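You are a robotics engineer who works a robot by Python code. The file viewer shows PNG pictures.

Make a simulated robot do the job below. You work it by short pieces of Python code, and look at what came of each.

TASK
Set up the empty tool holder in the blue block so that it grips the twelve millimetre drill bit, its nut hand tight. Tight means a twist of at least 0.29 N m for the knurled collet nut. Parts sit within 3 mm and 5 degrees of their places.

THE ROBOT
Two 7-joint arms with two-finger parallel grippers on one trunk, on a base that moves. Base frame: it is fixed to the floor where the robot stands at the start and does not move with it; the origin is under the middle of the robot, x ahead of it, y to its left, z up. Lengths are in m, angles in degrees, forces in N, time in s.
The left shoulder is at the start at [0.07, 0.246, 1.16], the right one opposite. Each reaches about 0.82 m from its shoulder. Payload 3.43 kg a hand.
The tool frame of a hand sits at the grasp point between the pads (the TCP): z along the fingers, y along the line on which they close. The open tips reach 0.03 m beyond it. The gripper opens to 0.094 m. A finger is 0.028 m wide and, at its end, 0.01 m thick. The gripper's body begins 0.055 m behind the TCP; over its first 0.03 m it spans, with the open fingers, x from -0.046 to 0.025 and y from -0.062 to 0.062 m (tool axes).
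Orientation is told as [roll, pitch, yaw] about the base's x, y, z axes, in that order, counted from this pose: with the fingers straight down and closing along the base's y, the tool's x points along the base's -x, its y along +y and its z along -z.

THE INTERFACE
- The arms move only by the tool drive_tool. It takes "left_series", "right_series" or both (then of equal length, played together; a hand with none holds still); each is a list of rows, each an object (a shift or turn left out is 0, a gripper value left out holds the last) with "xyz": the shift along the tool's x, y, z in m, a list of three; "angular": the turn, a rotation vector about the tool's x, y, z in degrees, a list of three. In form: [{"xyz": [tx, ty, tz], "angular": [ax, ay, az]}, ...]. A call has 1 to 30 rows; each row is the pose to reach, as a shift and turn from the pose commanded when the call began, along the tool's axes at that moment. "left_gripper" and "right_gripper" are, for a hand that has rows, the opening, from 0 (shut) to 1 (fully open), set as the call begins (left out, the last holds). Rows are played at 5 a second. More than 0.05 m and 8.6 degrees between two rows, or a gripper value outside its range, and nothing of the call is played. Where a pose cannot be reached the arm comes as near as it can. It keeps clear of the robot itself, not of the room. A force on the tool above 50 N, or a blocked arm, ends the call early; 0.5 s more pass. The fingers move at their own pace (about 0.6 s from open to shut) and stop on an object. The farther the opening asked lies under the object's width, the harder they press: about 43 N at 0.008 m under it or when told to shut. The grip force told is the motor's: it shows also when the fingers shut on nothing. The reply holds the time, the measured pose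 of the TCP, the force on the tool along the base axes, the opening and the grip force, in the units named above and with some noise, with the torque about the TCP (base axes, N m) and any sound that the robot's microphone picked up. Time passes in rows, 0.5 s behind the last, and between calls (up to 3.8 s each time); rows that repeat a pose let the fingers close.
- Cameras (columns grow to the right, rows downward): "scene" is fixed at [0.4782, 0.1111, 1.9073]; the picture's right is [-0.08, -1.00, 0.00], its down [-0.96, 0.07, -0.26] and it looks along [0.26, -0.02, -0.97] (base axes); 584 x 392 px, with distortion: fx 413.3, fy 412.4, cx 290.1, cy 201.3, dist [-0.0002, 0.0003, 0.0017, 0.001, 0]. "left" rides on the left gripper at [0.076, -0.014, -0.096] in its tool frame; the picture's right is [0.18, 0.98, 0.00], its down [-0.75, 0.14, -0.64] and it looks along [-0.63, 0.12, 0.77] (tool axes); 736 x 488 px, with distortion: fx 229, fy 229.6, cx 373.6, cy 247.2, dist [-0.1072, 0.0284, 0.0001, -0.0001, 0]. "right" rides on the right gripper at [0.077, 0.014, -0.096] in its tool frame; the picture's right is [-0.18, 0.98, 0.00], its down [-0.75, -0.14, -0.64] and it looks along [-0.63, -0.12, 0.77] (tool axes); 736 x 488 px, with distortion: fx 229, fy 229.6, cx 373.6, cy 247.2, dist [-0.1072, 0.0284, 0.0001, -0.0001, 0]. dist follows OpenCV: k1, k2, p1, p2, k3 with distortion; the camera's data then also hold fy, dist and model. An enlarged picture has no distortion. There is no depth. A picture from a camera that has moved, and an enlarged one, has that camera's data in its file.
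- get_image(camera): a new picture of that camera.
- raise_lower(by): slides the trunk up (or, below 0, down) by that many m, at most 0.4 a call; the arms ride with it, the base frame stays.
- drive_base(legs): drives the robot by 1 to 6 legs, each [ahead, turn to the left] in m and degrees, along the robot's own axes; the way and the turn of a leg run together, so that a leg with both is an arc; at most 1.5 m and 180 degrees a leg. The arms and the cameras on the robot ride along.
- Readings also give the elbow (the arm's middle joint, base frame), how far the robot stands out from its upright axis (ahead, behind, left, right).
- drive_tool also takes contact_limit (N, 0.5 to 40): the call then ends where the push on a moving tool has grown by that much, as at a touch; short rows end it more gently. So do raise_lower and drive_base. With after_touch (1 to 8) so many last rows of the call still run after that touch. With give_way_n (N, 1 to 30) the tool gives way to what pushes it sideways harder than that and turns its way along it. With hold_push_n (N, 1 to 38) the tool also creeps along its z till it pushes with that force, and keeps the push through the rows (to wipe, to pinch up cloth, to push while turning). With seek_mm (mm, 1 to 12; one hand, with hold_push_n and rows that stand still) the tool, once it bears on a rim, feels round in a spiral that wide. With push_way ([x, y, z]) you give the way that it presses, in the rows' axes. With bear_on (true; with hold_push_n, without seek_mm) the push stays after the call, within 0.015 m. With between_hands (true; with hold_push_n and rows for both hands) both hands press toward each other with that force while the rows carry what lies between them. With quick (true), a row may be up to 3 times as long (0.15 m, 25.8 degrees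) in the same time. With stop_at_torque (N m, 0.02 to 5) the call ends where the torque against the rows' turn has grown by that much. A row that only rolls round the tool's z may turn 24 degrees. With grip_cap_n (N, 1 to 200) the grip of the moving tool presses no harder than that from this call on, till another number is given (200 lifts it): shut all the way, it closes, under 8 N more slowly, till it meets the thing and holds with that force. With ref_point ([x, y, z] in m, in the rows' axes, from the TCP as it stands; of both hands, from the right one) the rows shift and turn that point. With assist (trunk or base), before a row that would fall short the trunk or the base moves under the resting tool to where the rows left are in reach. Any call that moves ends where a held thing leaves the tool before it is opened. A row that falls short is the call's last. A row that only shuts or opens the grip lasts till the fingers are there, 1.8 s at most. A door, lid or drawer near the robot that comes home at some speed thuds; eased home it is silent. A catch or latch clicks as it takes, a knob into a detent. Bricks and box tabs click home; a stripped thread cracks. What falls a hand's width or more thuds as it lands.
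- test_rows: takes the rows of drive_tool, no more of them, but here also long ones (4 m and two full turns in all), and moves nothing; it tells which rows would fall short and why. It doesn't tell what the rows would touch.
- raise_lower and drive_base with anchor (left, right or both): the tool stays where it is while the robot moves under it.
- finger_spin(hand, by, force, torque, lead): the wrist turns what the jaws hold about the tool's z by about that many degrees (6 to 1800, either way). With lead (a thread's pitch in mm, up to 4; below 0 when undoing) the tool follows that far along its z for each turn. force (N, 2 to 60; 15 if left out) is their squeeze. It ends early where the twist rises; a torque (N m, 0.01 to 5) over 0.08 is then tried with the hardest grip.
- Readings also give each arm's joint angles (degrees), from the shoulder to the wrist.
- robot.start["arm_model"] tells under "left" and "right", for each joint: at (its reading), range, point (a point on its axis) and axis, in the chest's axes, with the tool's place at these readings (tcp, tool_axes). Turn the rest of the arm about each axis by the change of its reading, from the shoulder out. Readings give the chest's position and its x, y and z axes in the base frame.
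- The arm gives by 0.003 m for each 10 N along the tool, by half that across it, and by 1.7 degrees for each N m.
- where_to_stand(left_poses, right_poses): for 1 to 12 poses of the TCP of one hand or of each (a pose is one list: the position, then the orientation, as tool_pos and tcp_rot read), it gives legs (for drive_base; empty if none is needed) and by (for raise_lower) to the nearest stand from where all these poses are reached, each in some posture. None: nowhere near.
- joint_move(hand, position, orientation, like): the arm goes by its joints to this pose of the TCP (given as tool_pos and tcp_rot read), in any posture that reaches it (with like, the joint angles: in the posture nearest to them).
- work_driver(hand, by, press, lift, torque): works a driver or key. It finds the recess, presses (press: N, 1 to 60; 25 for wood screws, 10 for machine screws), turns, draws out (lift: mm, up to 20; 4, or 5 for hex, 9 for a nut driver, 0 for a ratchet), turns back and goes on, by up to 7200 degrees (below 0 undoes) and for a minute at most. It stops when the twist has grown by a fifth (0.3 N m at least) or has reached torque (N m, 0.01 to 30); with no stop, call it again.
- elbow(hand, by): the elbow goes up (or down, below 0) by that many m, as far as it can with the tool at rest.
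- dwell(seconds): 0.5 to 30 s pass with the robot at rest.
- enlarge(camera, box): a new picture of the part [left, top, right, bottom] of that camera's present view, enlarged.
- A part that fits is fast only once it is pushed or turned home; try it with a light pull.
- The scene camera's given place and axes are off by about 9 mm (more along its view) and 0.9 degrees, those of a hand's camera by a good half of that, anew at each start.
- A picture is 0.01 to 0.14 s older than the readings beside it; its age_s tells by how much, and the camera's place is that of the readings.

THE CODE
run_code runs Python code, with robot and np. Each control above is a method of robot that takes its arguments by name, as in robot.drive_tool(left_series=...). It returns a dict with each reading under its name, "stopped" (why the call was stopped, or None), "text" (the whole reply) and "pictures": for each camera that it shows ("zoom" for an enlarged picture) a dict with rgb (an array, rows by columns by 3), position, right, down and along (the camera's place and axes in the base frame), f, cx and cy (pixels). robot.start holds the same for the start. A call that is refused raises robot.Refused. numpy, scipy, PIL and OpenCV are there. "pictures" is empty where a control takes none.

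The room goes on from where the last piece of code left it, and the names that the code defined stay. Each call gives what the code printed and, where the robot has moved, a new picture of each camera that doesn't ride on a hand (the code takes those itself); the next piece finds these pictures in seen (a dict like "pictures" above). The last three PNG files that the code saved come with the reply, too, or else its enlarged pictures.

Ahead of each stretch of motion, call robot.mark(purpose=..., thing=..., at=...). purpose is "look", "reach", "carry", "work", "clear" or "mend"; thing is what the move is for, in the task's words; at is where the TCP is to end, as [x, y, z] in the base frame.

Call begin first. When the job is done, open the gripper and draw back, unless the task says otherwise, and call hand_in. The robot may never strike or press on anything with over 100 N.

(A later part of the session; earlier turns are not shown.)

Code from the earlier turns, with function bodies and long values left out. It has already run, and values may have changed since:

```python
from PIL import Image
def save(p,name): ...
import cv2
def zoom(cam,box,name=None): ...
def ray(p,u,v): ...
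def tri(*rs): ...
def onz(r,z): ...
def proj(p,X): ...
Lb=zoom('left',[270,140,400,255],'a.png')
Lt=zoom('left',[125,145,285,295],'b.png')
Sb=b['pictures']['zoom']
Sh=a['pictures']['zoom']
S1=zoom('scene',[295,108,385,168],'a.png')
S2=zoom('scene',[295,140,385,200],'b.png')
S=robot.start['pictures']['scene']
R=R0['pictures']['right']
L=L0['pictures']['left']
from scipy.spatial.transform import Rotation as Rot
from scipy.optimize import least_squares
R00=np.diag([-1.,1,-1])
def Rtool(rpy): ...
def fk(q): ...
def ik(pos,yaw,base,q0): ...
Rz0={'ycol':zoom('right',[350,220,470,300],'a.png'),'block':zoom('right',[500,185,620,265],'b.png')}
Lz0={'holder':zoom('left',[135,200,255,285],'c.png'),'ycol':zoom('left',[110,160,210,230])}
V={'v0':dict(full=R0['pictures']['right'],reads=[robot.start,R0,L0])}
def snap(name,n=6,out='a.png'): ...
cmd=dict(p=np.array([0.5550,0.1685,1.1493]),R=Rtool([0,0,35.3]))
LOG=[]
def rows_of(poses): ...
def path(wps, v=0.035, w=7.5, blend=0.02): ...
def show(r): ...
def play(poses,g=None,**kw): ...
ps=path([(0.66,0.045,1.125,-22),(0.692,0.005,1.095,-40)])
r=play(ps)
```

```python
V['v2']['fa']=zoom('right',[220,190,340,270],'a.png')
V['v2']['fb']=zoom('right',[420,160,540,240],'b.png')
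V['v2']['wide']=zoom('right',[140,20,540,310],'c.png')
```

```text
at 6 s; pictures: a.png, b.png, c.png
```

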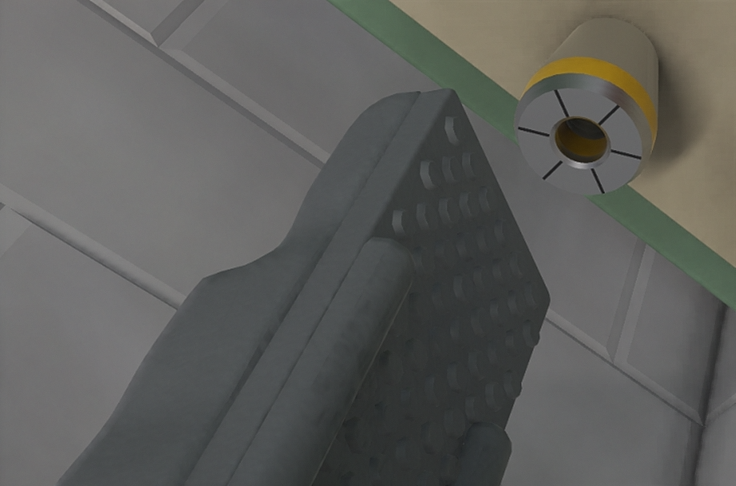

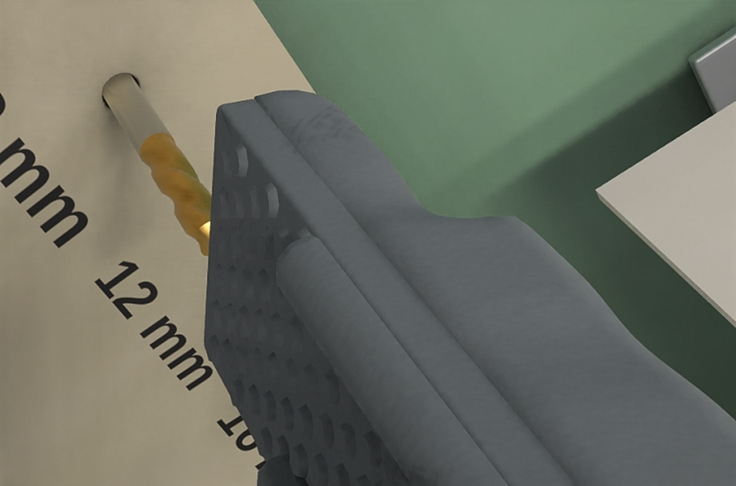

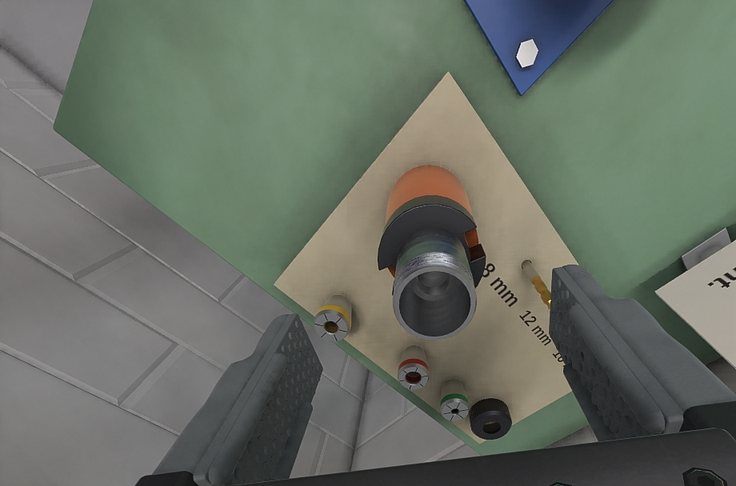

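```python
from scipy.ndimage import map_coordinates,gaussian_filter
def Rc(p):
    M=np.c_[p['right'],p['down'],p['along']];U,_,Vt=np.linalg.svd(M);return U@Vt
MT=np.array([0.077,0.014,-0.096]);a_=np.radians(10.58);t_=np.radians(40)
MR=np.c_[[-np.sin(a_),np.cos(a_),0],[-np.cos(t_)*np.cos(a_),-np.cos(t_)*np.sin(a_),-np.sin(t_)],[-np.sin(t_)*np.cos(a_),-np.sin(t_)*np.sin(a_),np.cos(t_)]]
def nrm(p,uv):
    uv=np.atleast_2d(np.array(uv,float))
    if 'dist' in p:
        K=np.array([[p['f'],0,p['cx']],[0,p['fy'],p['cy']],[0,0,1]])
        xy=cv2.undistortPointsIter(uv[:,None],K,np.array(p['dist']),None,None,(3,100,1e-9))[:,0]
    else: xy=(uv-[p['cx'],p['cy']])/p['f']
    d=np.c_[xy,np.ones(len(xy))];return d/np.linalg.norm(d,axis=1)[:,None]
TP={}
def addview(n,r):
    p=V[n]['full'];Rt_=Rc(p)@MR.T;pt=p['position']-Rt_@MT
    Rr=Rtool(r['right_tcp_rot']);Rm=Rot.from_matrix([Rt_,Rr]).mean().as_matrix()
    TP[n]=((pt+np.array(r['right_tool_pos']))/2,Rm);print(n,'cam-read',Rm.T@(pt-r['right_tool_pos']),Rot.from_matrix(Rr.T@Rt_).as_rotvec(degrees=True))
addview('v0',robot.start);addview('v1',{'right_tool_pos':[0.5554,0.1692,1.1488],'right_tcp_rot':[0,0,35.3]});addview('v2',r)
v1=V['v1'];v2=V['v2']
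OBS={ 'boltNL':[('S',Sb,139,285),('L',Lb,535,216),('v0',Rz0['block'],523,142),('v1',v1['block'],538,269)],
'boltNR':[('S',Sb,425.5,297),('L',Lb,214,117),('v1',v1['block'],262.5,95.5)],
'boltFR':[('S',Sb,434,128.5),('v1',v1['block'],179,263),('v2',v2['block'],453,284.5)],
'boltFL':[('S',Sb,153,117),('L',Lb,482,364)],
'ycol':[('S',Sh,485,215),('L',Lt,166,186),('v0',Rz0['ycol'],346,335),('v1',v1['tray'],205.5,159),('v2',v2['fa'],580,142)],
'rcol':[('S',S2,445,243),('v1',v1['holder'],72,252),('v2',v2['tray'],377.5,285.5)],
'gcol':[('S',S2,443,87),('v1',v1['holder'],73.5,381),('v2',v2['tray'],480,366.5)],
'trayNR':[('S',Sh,533,374),('L',Lt,134,41),('v0',Rz0['ycol'],257,135),('v1',v1['tray'],203.5,28),('v2',v2['tray'],37,57)],
'trayNL':[('L',Lt,575,162),('v1',v1['holder'],719,120),('v2',v2['block'],194,343)],
'tabNR':[('S',S,387,317),('v0',R,372,139.5),('v2',v2['wide'],53,127)],
'slotLn':[('S',Sh,114,156),('L',Lz0['holder'],480,292),('v1',v1['holder'],434,343),('v2',v2['holder'],507,122)],
'slotLf':[('S',Sh,131,115),('L',Lz0['holder'],465,327),('v1',v1['holder'],406,372),('v2',v2['holder'],536,212)],
'slotRn':[('S',Sh,264,214),('L',Lz0['holder'],229,184),('v1',v1['holder'],226,191),('v2',v2['holder'],193,260)],
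}
FING=[(v2['fa'],455,90,1,-1),(v2['fa'],550,303,-1,-1),(v2['fb'],218,106,1,1),(v2['fb'],205,346,-1,1)]
CIR={}
PAR={'m':np.zeros(6),'S':np.zeros(6),'L':np.zeros(6),'fing':np.array([.013,.0475,.03])}
def campose(n,P=None):
    P=P or PAR
    if n in('S','L'):
        p=S if n=='S' else L;return p['position']+P[n][:3],Rot.from_rotvec(P[n][3:]).as_matrix()@Rc(p)
    if n=='T': p,Rm=np.zeros(3),np.eye(3)
    else:
        p,Rm=TP[n];d=P.get(n,np.zeros(6));p=p+d[:3];Rm=Rot.from_rotvec(d[3:]).as_matrix()@Rm
    return p+Rm@(MT+P['m'][:3]),Rm@Rot.from_rotvec(P['m'][3:]).as_matrix()@MR
def cray(n,p,u,v):
    o,Rm=campose(n);return o,Rm@nrm(p,[u,v])[0]
def cpic(n,p):
    o,Rm=campose(n);q=dict(p);q.update(position=o,right=Rm[:,0],down=Rm[:,1],along=Rm[:,2]);return q
EXTRA=[]
def BA(verbose=True,fing=True):
    for n in TP: PAR.setdefault(n,np.zeros(6))
    for k,v in OBS.items():
        if k not in PAR: PAR[k]=tri(*[cray(*q) for q in v])[0]
    keys=list(PAR);idx=np.cumsum([0]+[len(PAR[k]) for k in keys])
    ob=[(k,q[0],nrm(q[1],q[2:])[0],max(0.7/q[1]['f'],4e-4)) for k,v in OBS.items() for q in v]
    fo=[(nrm(q[0],q[1:3])[0],q[3],q[4]) for q in FING]
    def f(x):
        P={k:x[a:b] for k,a,b in zip(keys,idx,idx[1:])};C={n:campose(n,P) for n in list(TP)+['S','L','T']}
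        res=[]
        for k,n,d,s in ob:
            o,Rm=C[n];e=Rm.T@(P[k]-o);res.append((e/np.linalg.norm(e)-d)/s)
        for k,v in CIR.items():
            c=P[k]
            for n,d in v:
                o,Rm=C[n];D=d@Rm.T;t=(c[2]-o[2])/D[:,2];X=o+D*t[:,None]
                res.append((np.linalg.norm(X[:,:2]-c[:2],axis=1)-c[3])/t/6e-4/np.sqrt(len(d)/8))
        if fing:
          for d,sx,sy in fo:
            o,Rm=C['T'];e=Rm.T@(P['fing']*[sx,sy,1]-o);res.append((e/np.linalg.norm(e)-d)/2e-3)
        res+=[(P['fing']-[.013,.0475,.03])/[.003,.0007,.001],P['m']/([.003]*3+[.006]*3),P['L']/([.003]*3+[.006]*3),P['S']/([.009]*3+[.012]*3)]
        for n in TP: res.append(P[n]/([.0005]*3+[.0009]*3))
        for e in EXTRA: res.append(np.atleast_1d(e(P)))
        return np.concatenate(res)
    s=least_squares(f,np.concatenate([PAR[k] for k in keys]),loss='soft_l1',f_scale=2,x_scale=1e-3)
    sd=np.sqrt(np.diag(np.linalg.pinv(s.jac.T@s.jac)))
    for k,a,b in zip(keys,idx,idx[1:]):
        PAR[k]=s.x[a:b].copy()
        if verbose is True or (verbose and k in verbose): print(k,PAR[k],'sd',(sd[a:b]*1000).round(1))
    e=np.linalg.norm(s.fun[:3*len(ob)].reshape(-1,3),axis=1);print('cost',s.cost,[(o[0],o[1],round(x,1)) for o,x in zip(ob,e) if x>2])
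BA(['m'],fing=False);BA()
```

```text
v0 cam-read [ 0.0008 -0.0014  0.    ] [-0.0346 -0.077  -0.1024]
v1 cam-read [ 0.0014 -0.0005 -0.0011] [-0.0488 -0.0464 -0.0988]
v2 cam-read [ 0.0013 -0.0011  0.0005] [-0.0159  0.009   0.0517]
m [-0.0088 -0.0026  0.0053 -0.0064  0.0075 -0.0002] sd [0.8 0.9 3.1 1.9 1.7 2.2]
cost 17.153174470920288 []
m [-0.0088 -0.0032  0.0066 -0.0072  0.0076  0.0004] sd [0.7 0.3 1.3 1.7 1.6 1.8]
S [-0.0032 -0.0006 -0.0005 -0.0136  0.0054 -0.0101] sd [3.5 2.9 2.2 2.8 3.4 2.3]
L [-0.0023  0.0012  0.0038 -0.0015  0.0026  0.0069] sd [1.5 1.3 1.8 2.8 3.8 2.5]
fing [0.0136 0.0477 0.0299] sd [0.2 0.4 1. ]
v0 [-0.0001  0.0002 -0.0003  0.0001  0.0003  0.0003] sd [0.5 0.5 0.5 0.9 0.9 0.8]
v1 [-0.      0.     -0.0001  0.      0.      0.0002] sd [0.4 0.5 0.4 0.9 0.9 0.8]
v2 [ 0.0001 -0.0002  0.0003 -0.0001 -0.0001 -0.0004] sd [0.5 0.5 0.4 0.9 0.9 0.8]
boltNL [0.624  0.2735 0.8493] sd [1.  0.8 2.2]
boltNR [0.6061 0.1342 0.8494] sd [0.8 0.6 2.3]
boltFR [0.69   0.1237 0.8482] sd [0.8 0.6 2. ]
boltFL [0.7073 0.2629 0.8489] sd [1.3 0.9 2.5]
ycol [ 0.6864 -0.1181  0.9102] sd [0.7 0.7 1.6]
rcol [ 0.7806 -0.1173  0.9096] sd [1.  1.  1.9]
gcol [ 0.8451 -0.1249  0.91  ] sd [1.3 1.1 2. ]
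trayNR [ 0.6266 -0.1384  0.868 ] sd [0.7 0.7 1.6]
trayNL [0.6532 0.0801 0.8681] sd [0.7 0.5 1.8]
tabNR [ 0.4311 -0.1443  0.835 ] sd [1.2 1.1 2.5]
slotLn [0.7052 0.0347 0.9835] sd [0.8 0.5 1.6]
slotLf [0.7201 0.0271 0.9836] sd [0.8 0.6 1.7]
slotRn [ 0.6779 -0.0189  0.9836] sd [0.7 0.6 1.6]
cost 18.354364475793986 []
at 6 s; pictures: none, as the robot has not moved
```

```python
def circ(c,n=72,a0=0,a1=360):
    t=np.radians(np.linspace(a0,a1,n,endpoint=False));return np.c_[c[0]+c[3]*np.cos(t),c[1]+c[3]*np.sin(t),np.full(n,c[2])]
def fitc(X,r=None):
    c0=np.r_[X[:,:2].mean(0),0.02]
    A=np.c_[2*X[:,:2],np.ones(len(X))];s=np.linalg.lstsq(A,(X[:,:2]**2).sum(1),rcond=None)[0];c0=np.r_[s[:2],np.sqrt(s[2]+s[0]**2+s[1]**2)]
    s=least_squares(lambda c:(np.linalg.norm(X[:,:2]-c[:2],axis=1)-(r or c[2]))*1e3,c0,loss='cauchy',f_scale=.15,x_scale=1e-3)
    return np.r_[s.x[:2],X[0,2],r or s.x[2]],s.fun
def back(n,p,uv,z):
    o,Rm=campose(n);D=nrm(p,uv)@Rm.T;return o+D*((z-o[2])/D[:,2])[:,None]
def edge(n,p,uv,z,w=3,mask=None,c=None):
    if c is None: c,_=fitc(back(n,p,uv,z))
    q=cpic(n,p);im=gaussian_filter(p['rgb'].astype(float),(.8,.8,0));H,W_=im.shape[:2]
    for ww in (w,2):
        U=proj(q,circ(c,90));N=proj(q,circ(c+[0,0,0,1e-4],90))-U;T=np.roll(U,-1,0)-np.roll(U,1,0);N=np.c_[T[:,1],-T[:,0]];N/=np.linalg.norm(N,axis=1)[:,None]
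        s=np.arange(-ww,ww+.01,.2);out=[]
        for u,nn in zip(U,N):
            if not(5<u[0]<W_-5 and 5<u[1]<H-5) or (mask and not mask(*u)):continue
            Q=u+s[:,None]*nn
            g=np.sqrt(sum((map_coordinates(im[:,:,k],(Q+.6*nn).T[::-1],order=1)-map_coordinates(im[:,:,k],(Q-.6*nn).T[::-1],order=1))**2 for k in range(3)))
            i=g.argmax()
            if 0<i<len(s)-1 and g[i]>4: out.append(Q[i])
        out=np.array(out);c,e=fitc(back(n,p,out,z));ok=abs(e)<max(3*np.median(abs(e)),.1)
    c,e=fitc(back(n,p,out[ok],z));print(n,'circle',c,'n',ok.sum(),'rms',e.std().round(3))
    return c,out[ok]
def addc(k,n,p,uv,z,**kw):
    c,o=edge(n,p,uv,z,**kw);CIR.setdefault(k,[]).append((n,nrm(p,o)));PAR.setdefault(k,c);return c
def over(n,p,cs,name,pts=()):
    im=p['rgb'].copy();q=cpic(n,p)
    for c in cs:
        for u in proj(q,circ(np.array(c),60)): cv2.circle(im,(int(round(u[0])),int(round(u[1]))),1,(255,0,0),-1)
    for X in pts:
        u=proj(q,np.array(X))[0];cv2.drawMarker(im,(int(round(u[0])),int(round(u[1]))),(0,255,0),0,9)
    Image.fromarray(im).save(name)
addc('hin','v2',v2['holder'],[(258,375),(372,262),(488,365),(372,473)],1.037)
addc('hin','v1',v1['holder'],[(119,360),(165,330),(240,358),(272,412),(235,440),(160,415)],1.037)
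addc('hin','S',Sh,[(166,128),(212,83),(258,128),(212,173)],1.037)
addc('hin','L',Lz0['holder'],[(122,372),(160,351),(240,372),(286,425),(245,447),(160,418)],1.037)
addc('bin','S',Sb,[(219,176),(270,125),(322,176),(270,227)],.94)
addc('bin','L',Lb,[(325,305),(269,350),(391,362),(335,406)],.94)
addc('bin','v1',v1['block'],[(352,304),(416,358),(355,413),(293,360)],.94)
addc('bout','S',Sb,[(166,177),(271,73),(375,177),(271,281)],.94)
addc('bout','v1',v1['block'],[(352,239),(228,355),(355,462),(478,330)],.94)
addc('bout','L',Lb,[(320,245),(340,452),(452,345),(230,400)],.94,mask=lambda u,v:u>222)
addc('bout','v0',Rz0['block'],[(350,335),(430,287),(520,270),(606,320),(520,428)],.94,mask=lambda u,v:v<345 or u>490)
EXTRA+=[lambda P:(P['bin'][:3]-P['bout'][:3])/1e-4,lambda P:np.array([P[k][2]-P['boltNL'][2] for k in('boltNR','boltFR','boltFL')])/3e-4,lambda P:np.array([P[k][2]-P['ycol'][2] for k in('rcol','gcol')])/3e-4]
BA()
h=PAR['hin'];over('v2',v2['holder'],[h,np.r_[h[:3],.02],np.r_[h[:2],PAR['slotLn'][2],.0315]],'a.png');over('v1',v1['block'],[PAR['bin'],PAR['bout']],'b.png')
d=PAR['slotLn']-PAR['slotRn'];print('slot yaw',np.degrees(np.arctan2(-d[0],d[1])))
d=PAR['boltNL']-PAR['boltNR'];print('plate yaw',np.degrees(np.arctan2(-d[0],d[1])))
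for n,p,uv in[('S',Sb,[(195,170),(342,176)]),('v1',v1['block'],[(430,409),(273,327)])]:
    X=back(n,p,uv,PAR['bin'][2]+.01);d=X[0]-X[1];print(X,np.degrees(np.arctan2(-d[0],d[1])))
```

```text
v2 circle [0.699  0.0041 1.037  0.0165] n 90 rms 0.033
v1 circle [0.699  0.0039 1.037  0.0165] n 90 rms 0.058
S circle [0.6988 0.0039 1.037  0.0165] n 89 rms 0.064
L circle [0.6994 0.0036 1.037  0.0165] n 88 rms 0.06
S circle [0.6558 0.1982 0.94   0.0236] n 80 rms 0.08
L circle [0.6532 0.1993 0.94   0.0232] n 69 rms 0.125
v1 circle [0.6539 0.1976 0.94   0.0232] n 72 rms 0.136
S circle [0.6558 0.1981 0.94   0.0478] n 79 rms 0.09
v1 circle [0.6538 0.1974 0.94   0.0472] n 77 rms 0.062
L circle [0.6531 0.1993 0.94   0.0472] n 64 rms 0.055
v0 circle [0.651  0.1927 0.94   0.0471] n 40 rms 0.065
m [-0.0089 -0.0033  0.0067 -0.0076  0.0082  0.0001] sd [0.6 0.3 1.3 1.2 1.2 1.7]
S [-0.0018 -0.0007 -0.0007 -0.0135  0.0067 -0.01  ] sd [2.3 2.  2.  1.9 2.3 2. ]
L [-0.0027  0.0013  0.0032 -0.0019  0.0015  0.0071] sd [0.9 0.9 1.4 1.8 2.  2.1]
fing [0.0136 0.0476 0.0298] sd [0.2 0.4 1. ]
v0 [-0.0001  0.0001 -0.0003 -0.      0.0002  0.0003] sd [0.5 0.5 0.4 0.8 0.8 0.8]
v1 [ 0.0001  0.     -0.0001 -0.0001 -0.0001  0.0001] sd [0.4 0.5 0.4 0.8 0.8 0.7]
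v2 [ 0.0001 -0.0002  0.0003  0.0002 -0.0001 -0.0003] sd [0.4 0.5 0.4 0.8 0.9 0.8]
boltNL [0.6239 0.2737 0.849 ] sd [0.9 0.7 1.7]
boltNR [0.6062 0.1343 0.849 ] sd [0.7 0.5 1.7]
boltFR [0.6898 0.1238 0.849 ] sd [0.8 0.6 1.7]
boltFL [0.7071 0.263  0.849 ] sd [1.  0.8 1.7]
ycol [ 0.6864 -0.118   0.91  ] sd [0.7 0.6 1.5]
rcol [ 0.7803 -0.1169  0.9099] sd [0.8 0.7 1.5]
gcol [ 0.845  -0.1246  0.91  ] sd [1.  0.8 1.5]
trayNR [ 0.6266 -0.1383  0.8678] sd [0.7 0.6 1.5]
trayNL [0.6531 0.0802 0.8682] sd [0.7 0.5 1.7]
tabNR [ 0.4311 -0.1443  0.8347] sd [1.1 1.1 2.4]
slotLn [0.7053 0.0347 0.9832] sd [0.7 0.5 1.5]
slotLf [0.7201 0.0272 0.9834] sd [0.7 0.5 1.5]
slotRn [ 0.6779 -0.0189  0.9834] sd [0.7 0.5 1.5]
hin [0.6989 0.0041 1.0371 0.0165] sd [0.7 0.5 1.4 0.1]
bin [0.6569 0.1987 0.9344 0.0236] sd [0.8 0.5 1.5 0.1]
bout [0.6568 0.1987 0.9343 0.0481] sd [0.8 0.5 1.5 0.1]
cost 26.482826211707724 []
slot yaw -27.09366674619042
plate yaw -7.2602068346305595
[[0.6604 0.2316 0.9444]
 [0.6521 0.1656 0.9444]] -7.169014702191712
[[0.6588 0.2318 0.9444]
 [0.651  0.1649 0.9444]] -6.670719163827111
at 6 s; pictures: a.png, b.png
```

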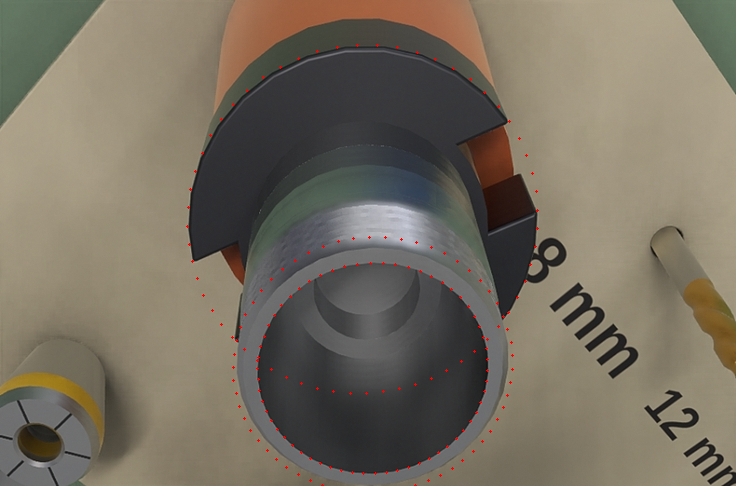

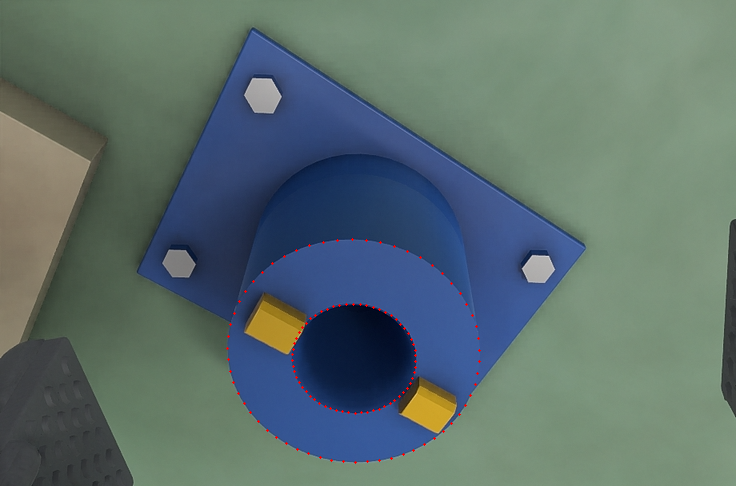

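```python
def est(n):
    p,Rm=TP[n];d=PAR.get(n,np.zeros(6));return p+d[:3],Rot.from_rotvec(d[3:]).as_matrix()@Rm
def hold(n=1): return [(cmd['p'].copy(),cmd['R'].copy())]*n
cmd['p']=est('v2')[0];cmd['R']=Rtool([0,0,-39.9])
H=PAR['hin'].copy()
robot.mark(purpose='reach',thing='tool holder',at=[H[0],H[1],1.021])
r=play(path([(H[0],H[1],1.07,-40),(H[0],H[1],1.021,-40)],v=0.025),g=0.65)
snap('v3',1,None);addview('v3',r)
V['v3']['holder']=zoom('right',[270,150,500,303],'a.png')
over('v3',V['v3']['holder'],[H,np.r_[H[:2],PAR['slotLn'][2],.0315]],'a.png',[PAR['slotLn'],PAR['slotRn'],PAR['ycol']])
r=play(hold(1),g=0.0)
snap('v4',1,'c.png');addview('v4',r)
V['v4']['holder']=zoom('right',[270,150,500,303])
over('v4',V['v4']['holder'],[H,np.r_[H[:2],PAR['slotLn'][2],.0315]],'b.png',[PAR['slotLn'],PAR['slotRn'],PAR['ycol']])
```

```text
t 7.1 stopped None
 pos [0.6997, 0.0045, 1.0233] [0.1, 0.0, -39.8] cmd [0.6989 0.0041 1.021 ] 
 F [-0.6, -0.2, -0.1] M [0.01, 0.04, 0.0] w 0.0609 0.0 
 q [147.2, 77.2, 37.3, 118.2, 67.2, 107.0, -103.4] chest [0.1504, 0.0466, 1.1618]
v3 cam [0.6498 0.0622 1.1207] [0. 0. 0.]
v3 cam-read [-0.0016 -0.0015 -0.0013] [0.0054 0.062  0.0066]
t 8.0 stopped None
 pos [0.6999, 0.0045, 1.0228] [0.1, 0.0, -39.8] cmd [0.6989 0.0041 1.021 ] 
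 F [-0.3, 0.0, 1.9] M [-0.02, -0.02, -0.02] w 0.039 43.1 
 q [147.2, 77.2, 37.3, 118.1, 67.3, 106.9, -103.4] chest [0.1502, 0.0465, 1.1618]
v4 cam [0.65   0.0622 1.1203] [0. 0. 0.]
v4 cam-read [-0.0016 -0.0014 -0.0014] [-0.0033  0.0817  0.0068]
at 8 s; pictures: scene, a.png, c.png, b.png
```

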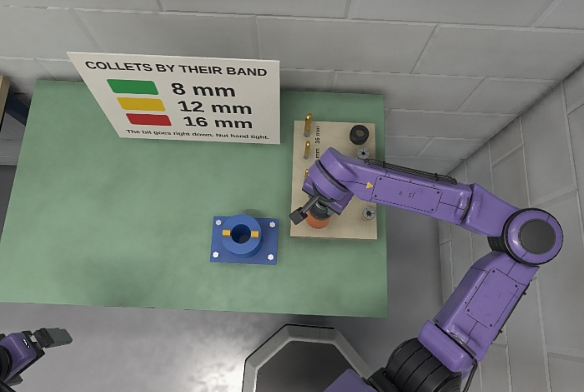

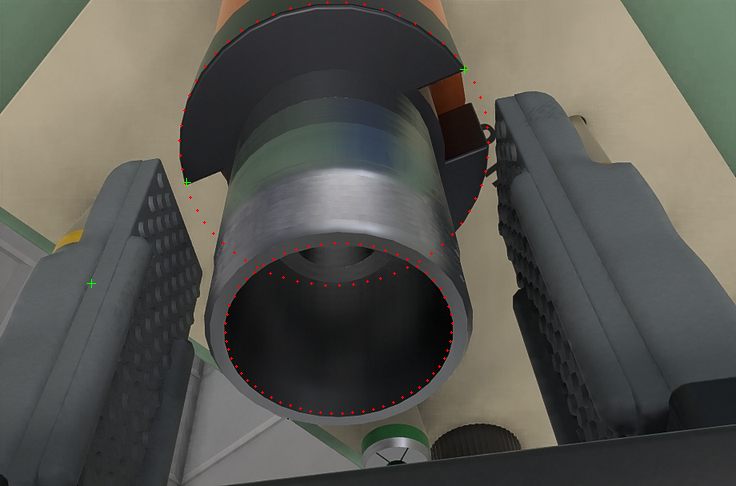

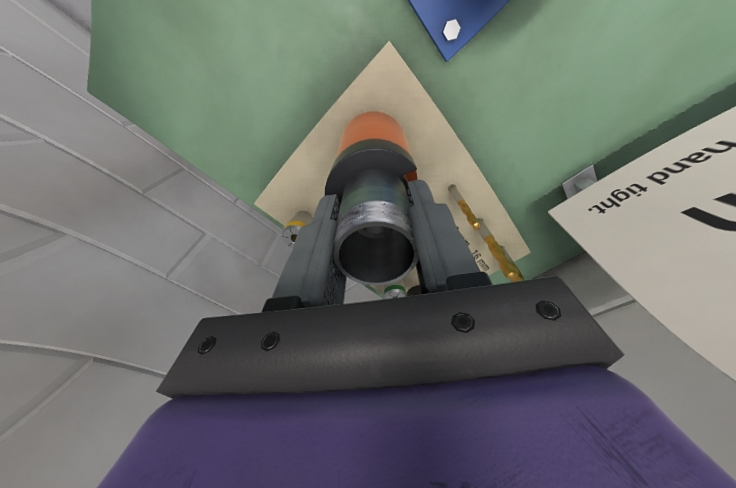

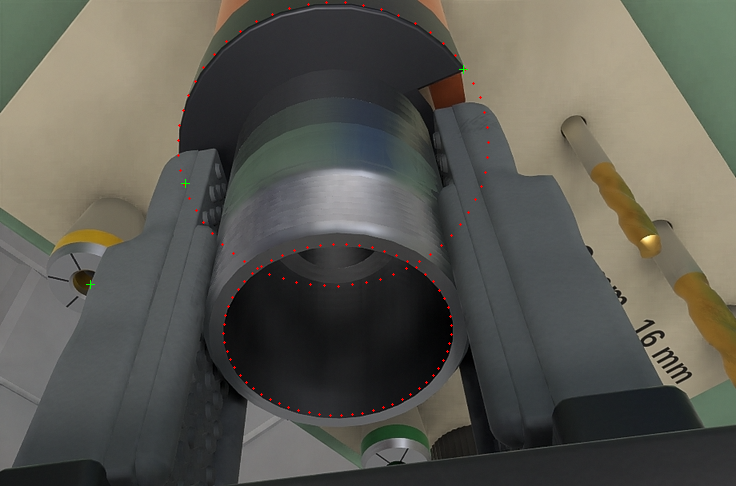

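```python
V['v4']['bits']=zoom('right',[420,175,570,290])
B=PAR['bin'].copy()
robot.mark(purpose='carry',thing='tool holder',at=[B[0],B[1],0.988])
ps=path([(H[0],H[1],1.142,-40),(B[0]+.012,B[1]-.05,1.135,-24),(B[0],B[1],1.10,-20.1)],v=0.028,blend=0.02)
print(len(ps),robot.test_rows(right_series=rows_of(ps))['text'])
r=play(ps)
snap('v5',1,'c.png');addview('v5',r)
V['v5']['z']=zoom('right',[250,70,500,290])
over('v5',V['v5']['z'],[PAR['bin'],PAR['bout']],'a.png')
save(V['v4']['bits'],'b.png')
```

```text
14 every row is in reach
t 12.1 stopped None
 pos [0.6579, 0.1981, 1.1017] [0.1, 0.1, -19.9] cmd [0.6569 0.1987 1.1   ] 
 F [0.6, 0.1, -9.8] M [-0.07, -0.02, -0.01] w 0.039 42.8 
 q [129.7, 39.5, 61.8, 97.9, 87.0, 103.4, -107.2] chest [0.1506, 0.0486, 1.1596]
v5 cam [0.5898 0.237  1.1987] [0. 0. 0.]
v5 cam-read [ 0.0006 -0.0003 -0.0007] [-0.0607  0.0798 -0.0214]
at 12 s; pictures: scene, c.png, a.png, b.png
```

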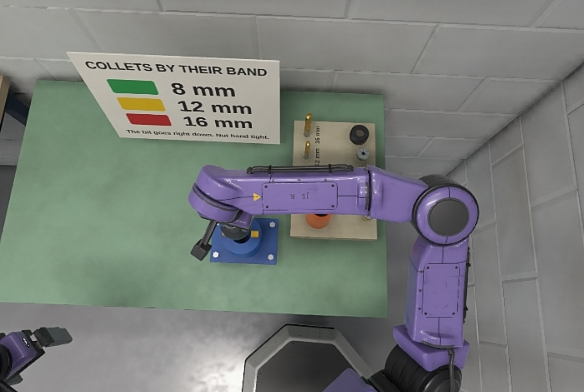

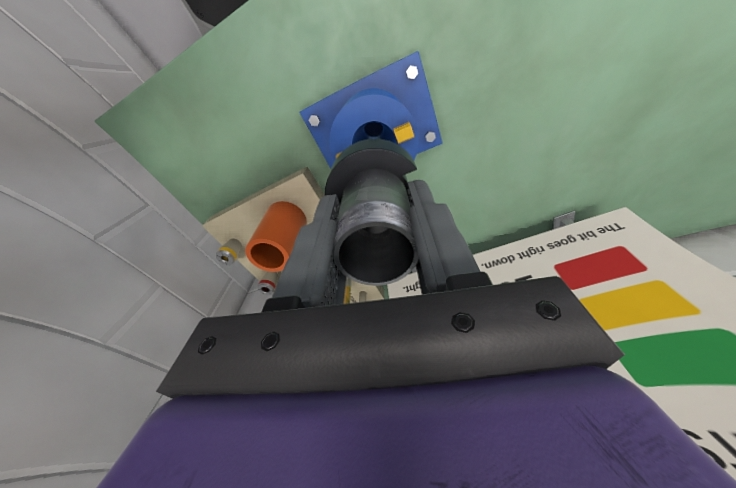

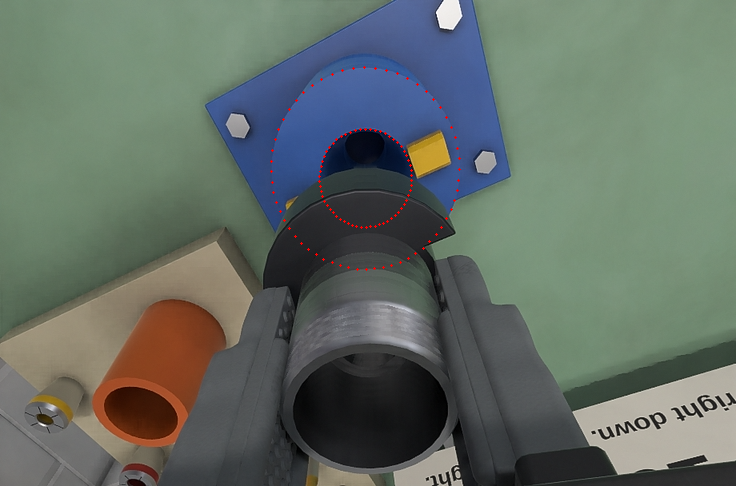

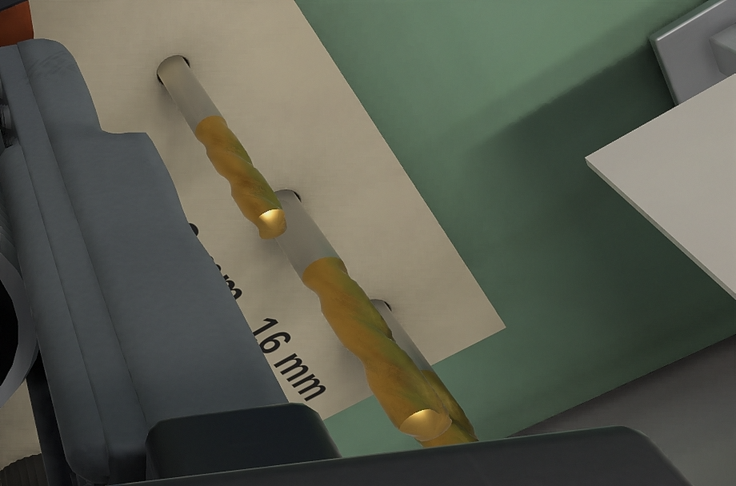

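```python
z5=V['v5']['z']
OBS['boltNR'].append(('v5',z5,237.5,125.5));OBS['boltFR'].append(('v5',z5,0,0));OBS['boltFR'].pop()
print(proj(cpic('v5',z5),np.array([PAR[k] for k in('boltNR','boltNL','boltFL','ycol','trayNL')])))
OBS['boltNL'].append(('v5',z5,449.5,13));OBS['boltFL'].append(('v5',z5,486,162));OBS['ycol'].append(('v5',z5,46.5,417))
addc('bout','v5',z5,None,B[2],c=PAR['bout'].copy(),mask=lambda u,v:v<200)
addc('hin','v3',V['v3']['holder'],None,H[2],c=H.copy(),w=4)
OBS['slotLn'].append(('v3',V['v3']['holder'],463.5,69));OBS['slotRn'].append(('v3',V['v3']['holder'],186,183))
BA(['m','v3','v5','bout','hin','ycol'])
p5,R5=est('v5');print('tool',p5)
c,_=edge('v5',z5,[(294,400),(368,347),(445,400),(368,460)],p5[2]+H[2]-est('v3')[0][2])
print('holder-block',c[:2]-PAR['bout'][:2])
X=back('v5',z5,[(455,232)],c[2]-(H[2]-PAR['slotLn'][2]))[0]-c[:3];X0=PAR['slotLn']-PAR['hin'][:3]
print(X,X0,np.degrees(np.arctan2(X[1],X[0])-np.arctan2(X0[1],X0[0])))
```

```text
[[236.9113 125.2787]
 [448.4834  13.6623]
 [484.6048 161.8101]
 [ 42.9953 419.5975]
 [215.3577 240.9844]]
v5 circle [0.6571 0.1989 0.9344 0.0481] n 42 rms 0.11
v3 circle [0.6993 0.0037 1.0371 0.0167] n 87 rms 0.041
m [-0.0088 -0.0033  0.0067 -0.0075  0.0076  0.0001] sd [0.5 0.2 1.2 1.1 1.1 1.5]
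ycol [ 0.6865 -0.1179  0.91  ] sd [0.5 0.5 1.4]
hin [0.6988 0.0043 1.0374 0.0165] sd [0.5 0.4 1.3 0.1]
bout [0.6568 0.1986 0.9347 0.048 ] sd [0.6 0.4 1.4 0.1]
v3 [ 0.0001 -0.     -0.0006 -0.     -0.0002 -0.    ] sd [0.3 0.3 0.3 0.8 0.8 0.9]
v5 [-0.0002 -0.0001  0.0003 -0.0009  0.0001 -0.0002] sd [0.4 0.4 0.4 1.  0.9 0.9]
cost 38.37609041955965 [('ycol', 'v5', np.float64(3.3))]
tool [0.6574 0.198  1.1024]
v5 circle [0.654  0.1995 1.1161 0.016 ] n 24 rms 0.14
holder-block [-0.0029  0.0008]
[-0.0027  0.0299 -0.0535] [ 0.0063  0.0305 -0.0538] 16.881841124649064
at 12 s; pictures: none, as the robot has not moved
```

```python
OBS['ycol'].pop()
p3,R3=est('v3');ht=R3.T@(PAR['hin'][:3]-p3);print('in tool',ht)
c0=np.r_[p5+R5@ht,.0165]
c,_=edge('v5',z5,None,c0[2],c=c0,w=4)
print('holder-block',c[:2]-PAR['bout'][:2])
X=back('v5',z5,[(455,232)],c[2]-(PAR['hin'][2]-PAR['slotLn'][2]))[0]-c[:3];X0=PAR['slotLn']-PAR['hin'][:3]
print(X,X0,np.degrees(np.arctan2(X[1],X[0])-np.arctan2(X0[1],X0[0])))
V['v5']['holder']=zoom('right',[270,150,500,303])
sl=p5+R5@R3.T@(PAR['slotLn']-p3)
over('v5',V['v5']['holder'],[c0,np.r_[c0[:2],sl[2],.0315]],'a.png',[sl])
```

```text
in tool [ 0.0015 -0.     -0.014 ]
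v5 circle [0.6562 0.1983 1.1164 0.0165] n 89 rms 0.053
holder-block [-0.0007 -0.0004]
[-0.0049  0.031  -0.0538] [ 0.0063  0.0305 -0.0538] 20.687636859973807
at 12 s; pictures: a.png
```

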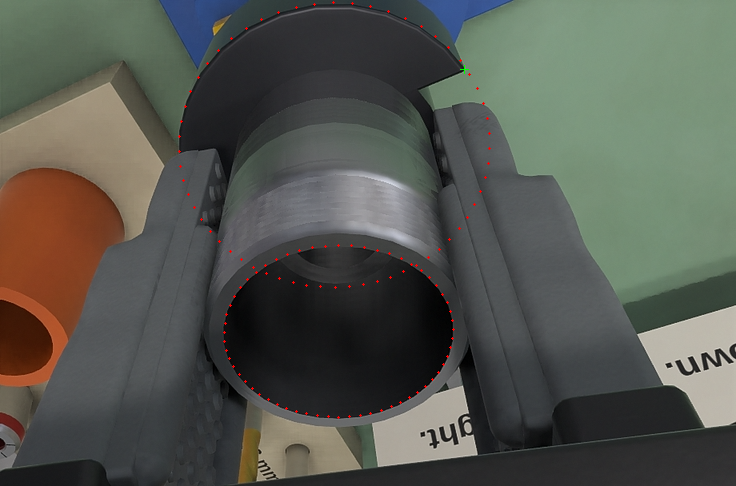

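```python
x,y=cmd['p'][0]+.0007,cmd['p'][1]+.0004
r=play(path([(x,y,1.005,-20.2)],v=0.025))
if not r['stopped'] and r['right_ft_force'][2]<-6:
    r=play(path([(x,y,0.980,-20.2)],v=0.004),contact_limit=13)
snap('v6',1,'c.png');addview('v6',r)
V['v6']['z']=zoom('right',[290,110,480,240],'a.png')
zoom('scene',[196,206,292,270],'b.png');
```

```text
t 13.6 stopped None
 pos [0.6588, 0.1991, 1.006] [0.1, 0.1, -19.9] cmd [0.6576 0.1991 1.005 ] 
 F [0.3, -0.3, -9.9] M [0.02, 0.0, 0.0] w 0.039 42.5 
 q [120.1, 40.9, 59.5, 102.3, 83.4, 91.0, -98.6] chest [0.1506, 0.0485, 1.1596]
time: 15.7
left_tool_pos: [0.4314, 0.5553, 1.1336]
left_tcp_rot: [0.0, 0.1, 35.6]
left_ft_force: [-0.1, -0.7, -0.6]
left_moment: [0.01, 0.03, -0.03]
left_width: 0.0941
left_gripper_force: 0.1
left_joint angles: [158.8, 7.3, 5.8, 90.7, 13.8, -81.7, 29.6]
left_elbow: [0.1509, 0.392, 1.4171]
right_tool_pos: [0.6585, 0.1994, 0.9958]
right_tcp_rot: [0.1, 0.0, -19.9]
right_ft_force: [0.6, -0.4, -7.3]
right_moment: [0.06, 0.05, 0.01]
right_width: 0.039
right_gripper_force: 42.9
right_joint angles: [118.9, 40.6, 59.1, 102.2, 83.0, 89.6, -97.9]
right_elbow: [0.622, -0.1267, 1.2599]
right joints allow a turn about the tool's z of: [270.0, -70.0]
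trunk travel left (down, up): [-0.74, 0.1]
robot x, y, heading: [0.1526, 0.0459, 35.6]
stands out: [0.581, 0.272, 0.334, 0.493]
chest position: [0.1504, 0.047, 1.1603]
chest axes: [[0.8146, 0.58, -0.0007], [-0.58, 0.8146, 0.0004], [0.0008, 0.0001, 1.0]]
stopped in row 8 (right hand): the force on the tool changed by as much as was asked; the commanded pose now lies on the row's line, as far along as the tool got
t 15.7 stopped stopped in row 8 (right hand): the force on the tool changed by as much as was asked; the commanded pose now lies on the row's line, as far along as the tool got
 pos [0.6585, 0.1994, 0.9958] [0.1, 0.0, -19.9] cmd [0.6585 0.1994 0.9958] 
 F [0.6, -0.4, -7.3] M [0.06, 0.05, 0.01] w 0.039 42.9 
 q [118.9, 40.6, 59.1, 102.2, 83.0, 89.6, -97.9] chest [0.1504, 0.047, 1.1603]
v6 cam [0.5898 0.2372 1.0918] [0. 0. 0.]
v6 cam-read [ 0.0006 -0.0016  0.0001] [-0.024   0.0767 -0.0504]
at 16 s; pictures: scene, c.png, a.png, b.png
```

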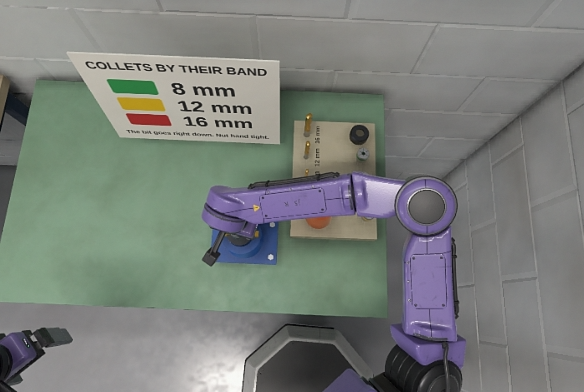

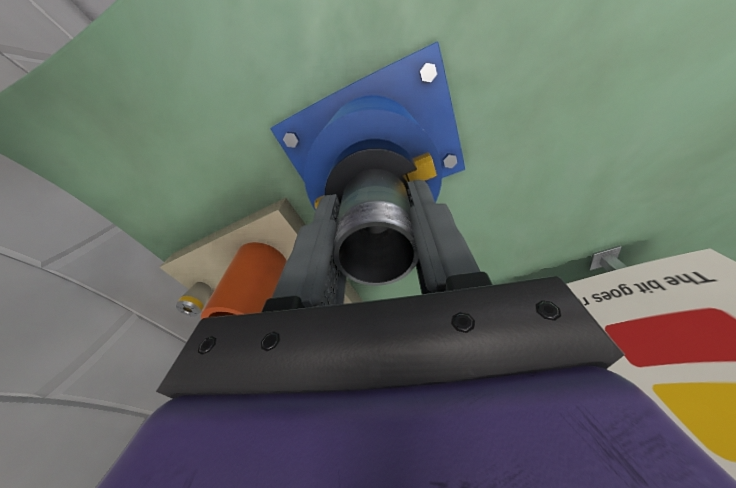

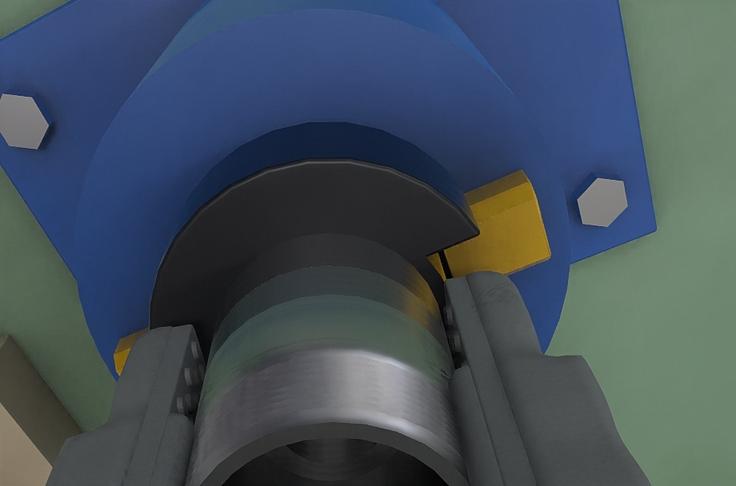

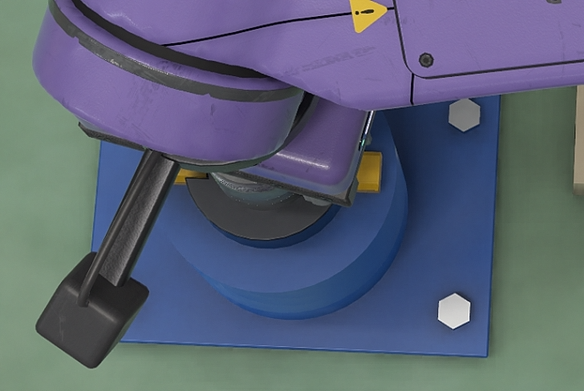

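```python
z6=V['v6']['z']
OBS['boltNR'].append(('v6',z6,21,121));OBS['boltFL'].append(('v6',z6,602,202.5))
addc('bout','v6',z6,None,B[2],c=PAR['bout'].copy(),mask=lambda u,v:v<340,w=6)
BA(['m','v6','bout'])
p6,R6=est('v6');print('tool',p6)
top=p6+R6@ht;print('holder top',top)
ft=top[2]-.054
for z in [ft]:
    print('flange top',fitc(back('v6',z6,[(152,300),(175,238),(222,192),(290,163),(350,160),(420,185),(478,231)],z),.0315))
for z in [.936,.938,.94,.942]:
    print('flange bottom',fitc(back('v6',z6,[(200,180),(240,146),(290,126),(335,122),(390,134),(440,165)],z),.0315))
k1=zoom('right',[385,140,465,193],'a.png');k2=zoom('right',[285,170,365,223],'b.png')
Image.fromarray(v1['block']['rgb'][270:450,225:480]).resize((1020,720),Image.BICUBIC).save('c.png')
for z in [.96,.964,.968]: print('cup',fitc(back('v5',z5,[(92,402),(110,378),(150,378),(186,405),(178,440),(135,443)],z))[0])
```

```text
v6 circle [0.6565 0.1982 0.9344 0.0482] n 34 rms 0.051
m [-0.0089 -0.0033  0.0067 -0.0076  0.0079 -0.0002] sd [0.5 0.2 1.2 1.1 1.1 1.4]
bout [0.6567 0.1986 0.9349 0.048 ] sd [0.6 0.4 1.3 0.1]
v6 [ 0.0004  0.0003 -0.      0.      0.0001  0.0001] sd [0.3 0.3 0.3 0.8 0.9 0.9]
cost 34.95666410602191 []
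tool [0.6583 0.1991 0.9957]
holder top [0.6569 0.1995 1.0097]
flange top (array([0.6575, 0.1992, 0.9557, 0.0315]), array([-0.1147,  0.1203, -0.0158,  0.02  ,  0.0045, -0.4928,  0.003 ]))
flange bottom (array([0.657 , 0.1993, 0.936 , 0.0315]), array([ 0.0199,  0.0012, -0.0098, -0.0057, -0.0305,  0.0388]))
flange bottom (array([0.6567, 0.1995, 0.938 , 0.0315]), array([-0.0546,  0.0055,  0.0352,  0.0421, -0.0185, -0.0344]))
flange bottom (array([0.6563, 0.1997, 0.94  , 0.0315]), array([-0.1427, -0.0037,  0.0689,  0.082 , -0.0082, -0.1016]))
flange bottom (array([0.6559, 0.1999, 0.942 , 0.0315]), array([-0.2388, -0.0243,  0.0894,  0.109 , -0.0083, -0.1744]))
cup [0.6995 0.0041 0.96   0.0307]
cup [0.6978 0.008  0.964  0.0302]
cup [0.696  0.0119 0.968  0.0297]
at 16 s; pictures: a.png, b.png, c.png
```

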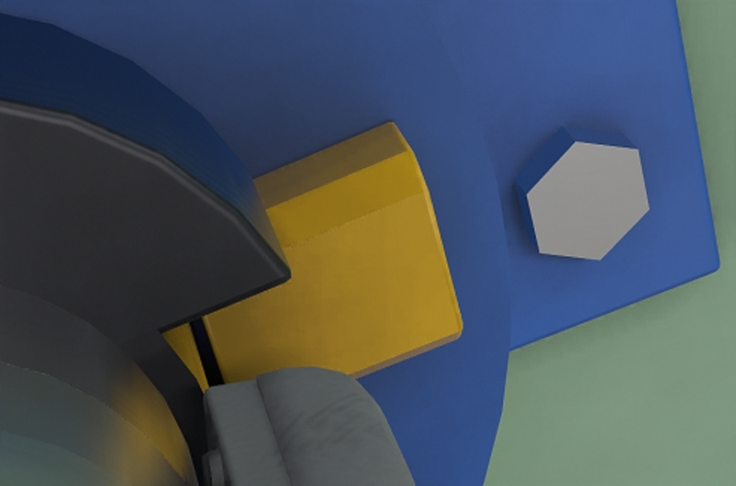

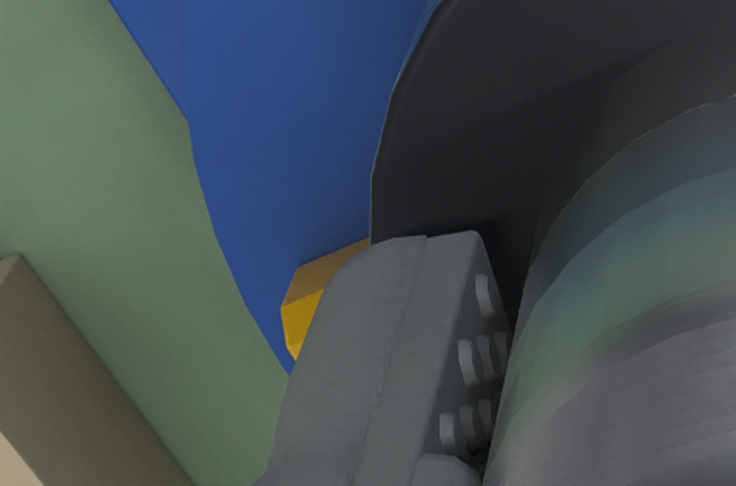

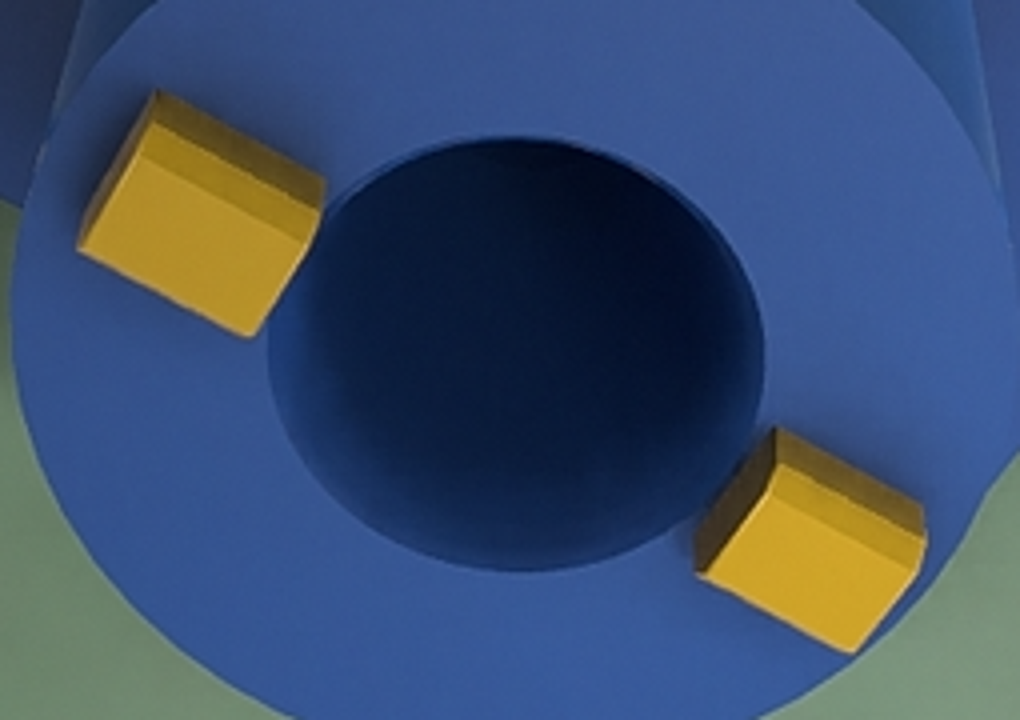

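```python
def zr(n,p,uv,xy,z0):
    s=least_squares(lambda q:(np.linalg.norm(back(n,p,uv,q[0])[:,:2]-xy,axis=1)-q[1])*1e3,[z0,.012],x_scale=1e-3);return s.x,s.fun.round(2)
h=PAR['hin']
print('top',h)
print('step outer',zr('v2',v2['holder'],[(370,358),(299,300),(441,290),(320,338),(420,338)],h[:2],1.0))
print('step inner',zr('v2',v2['holder'],[(368,339),(314,285),(420,283)],h[:2],1.0))
print('floor',zr('v2',v2['holder'],[(366,315),(325,293),(408,293)],h[:2],1.0))
for z in [.98,.985,.99,.995]: print(z,np.linalg.norm(back('v2',v2['holder'],[(366,315)],z)[0,:2]-h[:2]))
Y=PAR['ycol'];print(Y)
print('col top face',zr('v2',v2['fa'],[(517,135),(565,89),(641,145),(595,194)],Y[:2],.91))
for nm,uv in [('band top',(575,73)),('band bot',(582,56)),('foot',(605,17))]:
    print(nm,[(z,round(np.linalg.norm(back('v2',v2['fa'],[uv],z)[0,:2]-Y[:2]),4)) for z in ([.908,.906,.904,.902,.9,.898] if nm!='foot' else [.868])])
over('v0',Rz0['ycol'],[np.r_[Y[:2],.906,.0165],np.r_[Y[:2],.899,.0165],np.r_[Y[:2],.868,.0125]],'a.png')
over('L',Lz0['ycol'],[np.r_[Y[:2],.906,.0165],np.r_[Y[:2],.899,.0165],np.r_[Y[:2],.868,.0125]],'b.png')
print('nut',tri(cray('S',S1,421.5,161),cray('v2',v2['tray'],569.5,405.5),cray('v1',v1['tray'],256,399)))
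print('bit12 tip',tri(cray('S',S1,86,226),cray('v4',V['v4']['bits'],430,430)))
print('bit12 base',back('S',S1,[(73,320)],.868),back('v4',V['v4']['bits'],[(283,205)],.868))
```

```text
top [0.6987 0.0042 1.0375 0.0165]
step outer (array([1.0089, 0.0116]), array([-0.01, -0.5 ,  0.61, -0.63,  0.53]))
step inner (array([1.0076, 0.0087]), array([-0.02, -0.14,  0.16]))
floor (array([0.9994, 0.0082]), array([-0.09, -0.31,  0.4 ]))
0.98 0.01684004338341619
0.985 0.01458387868748087
0.99 0.012327864882920475
0.995 0.010072103363076415
[ 0.6863 -0.1179  0.9104]
col top face (array([0.9108, 0.0144]), array([ 0.11, -0.08,  0.06, -0.09]))
band top [(0.908, np.float64(0.0169)), (0.906, np.float64(0.0158)), (0.904, np.float64(0.0148)), (0.902, np.float64(0.0138)), (0.9, np.float64(0.0127)), (0.898, np.float64(0.0118))]
band bot [(0.908, np.float64(0.0215)), (0.906, np.float64(0.0204)), (0.904, np.float64(0.0193)), (0.902, np.float64(0.0182)), (0.9, np.float64(0.0172)), (0.898, np.float64(0.0161))]
foot [(0.868, np.float64(0.0118))]
nut (array([ 0.909 , -0.1265,  0.8955]), [np.float64(0.0002800846045406435), np.float64(0.0005144212794841671), np.float64(0.00033190048444276383)])
bit12 tip (array([0.8622, 0.0199, 0.9668]), [np.float64(0.000394097568103801), np.float64(0.0003940975681037716)])
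bit12 base [[0.8619 0.0193 0.868 ]] [[0.8638 0.0211 0.868 ]]
at 16 s; pictures: a.png, b.png
```

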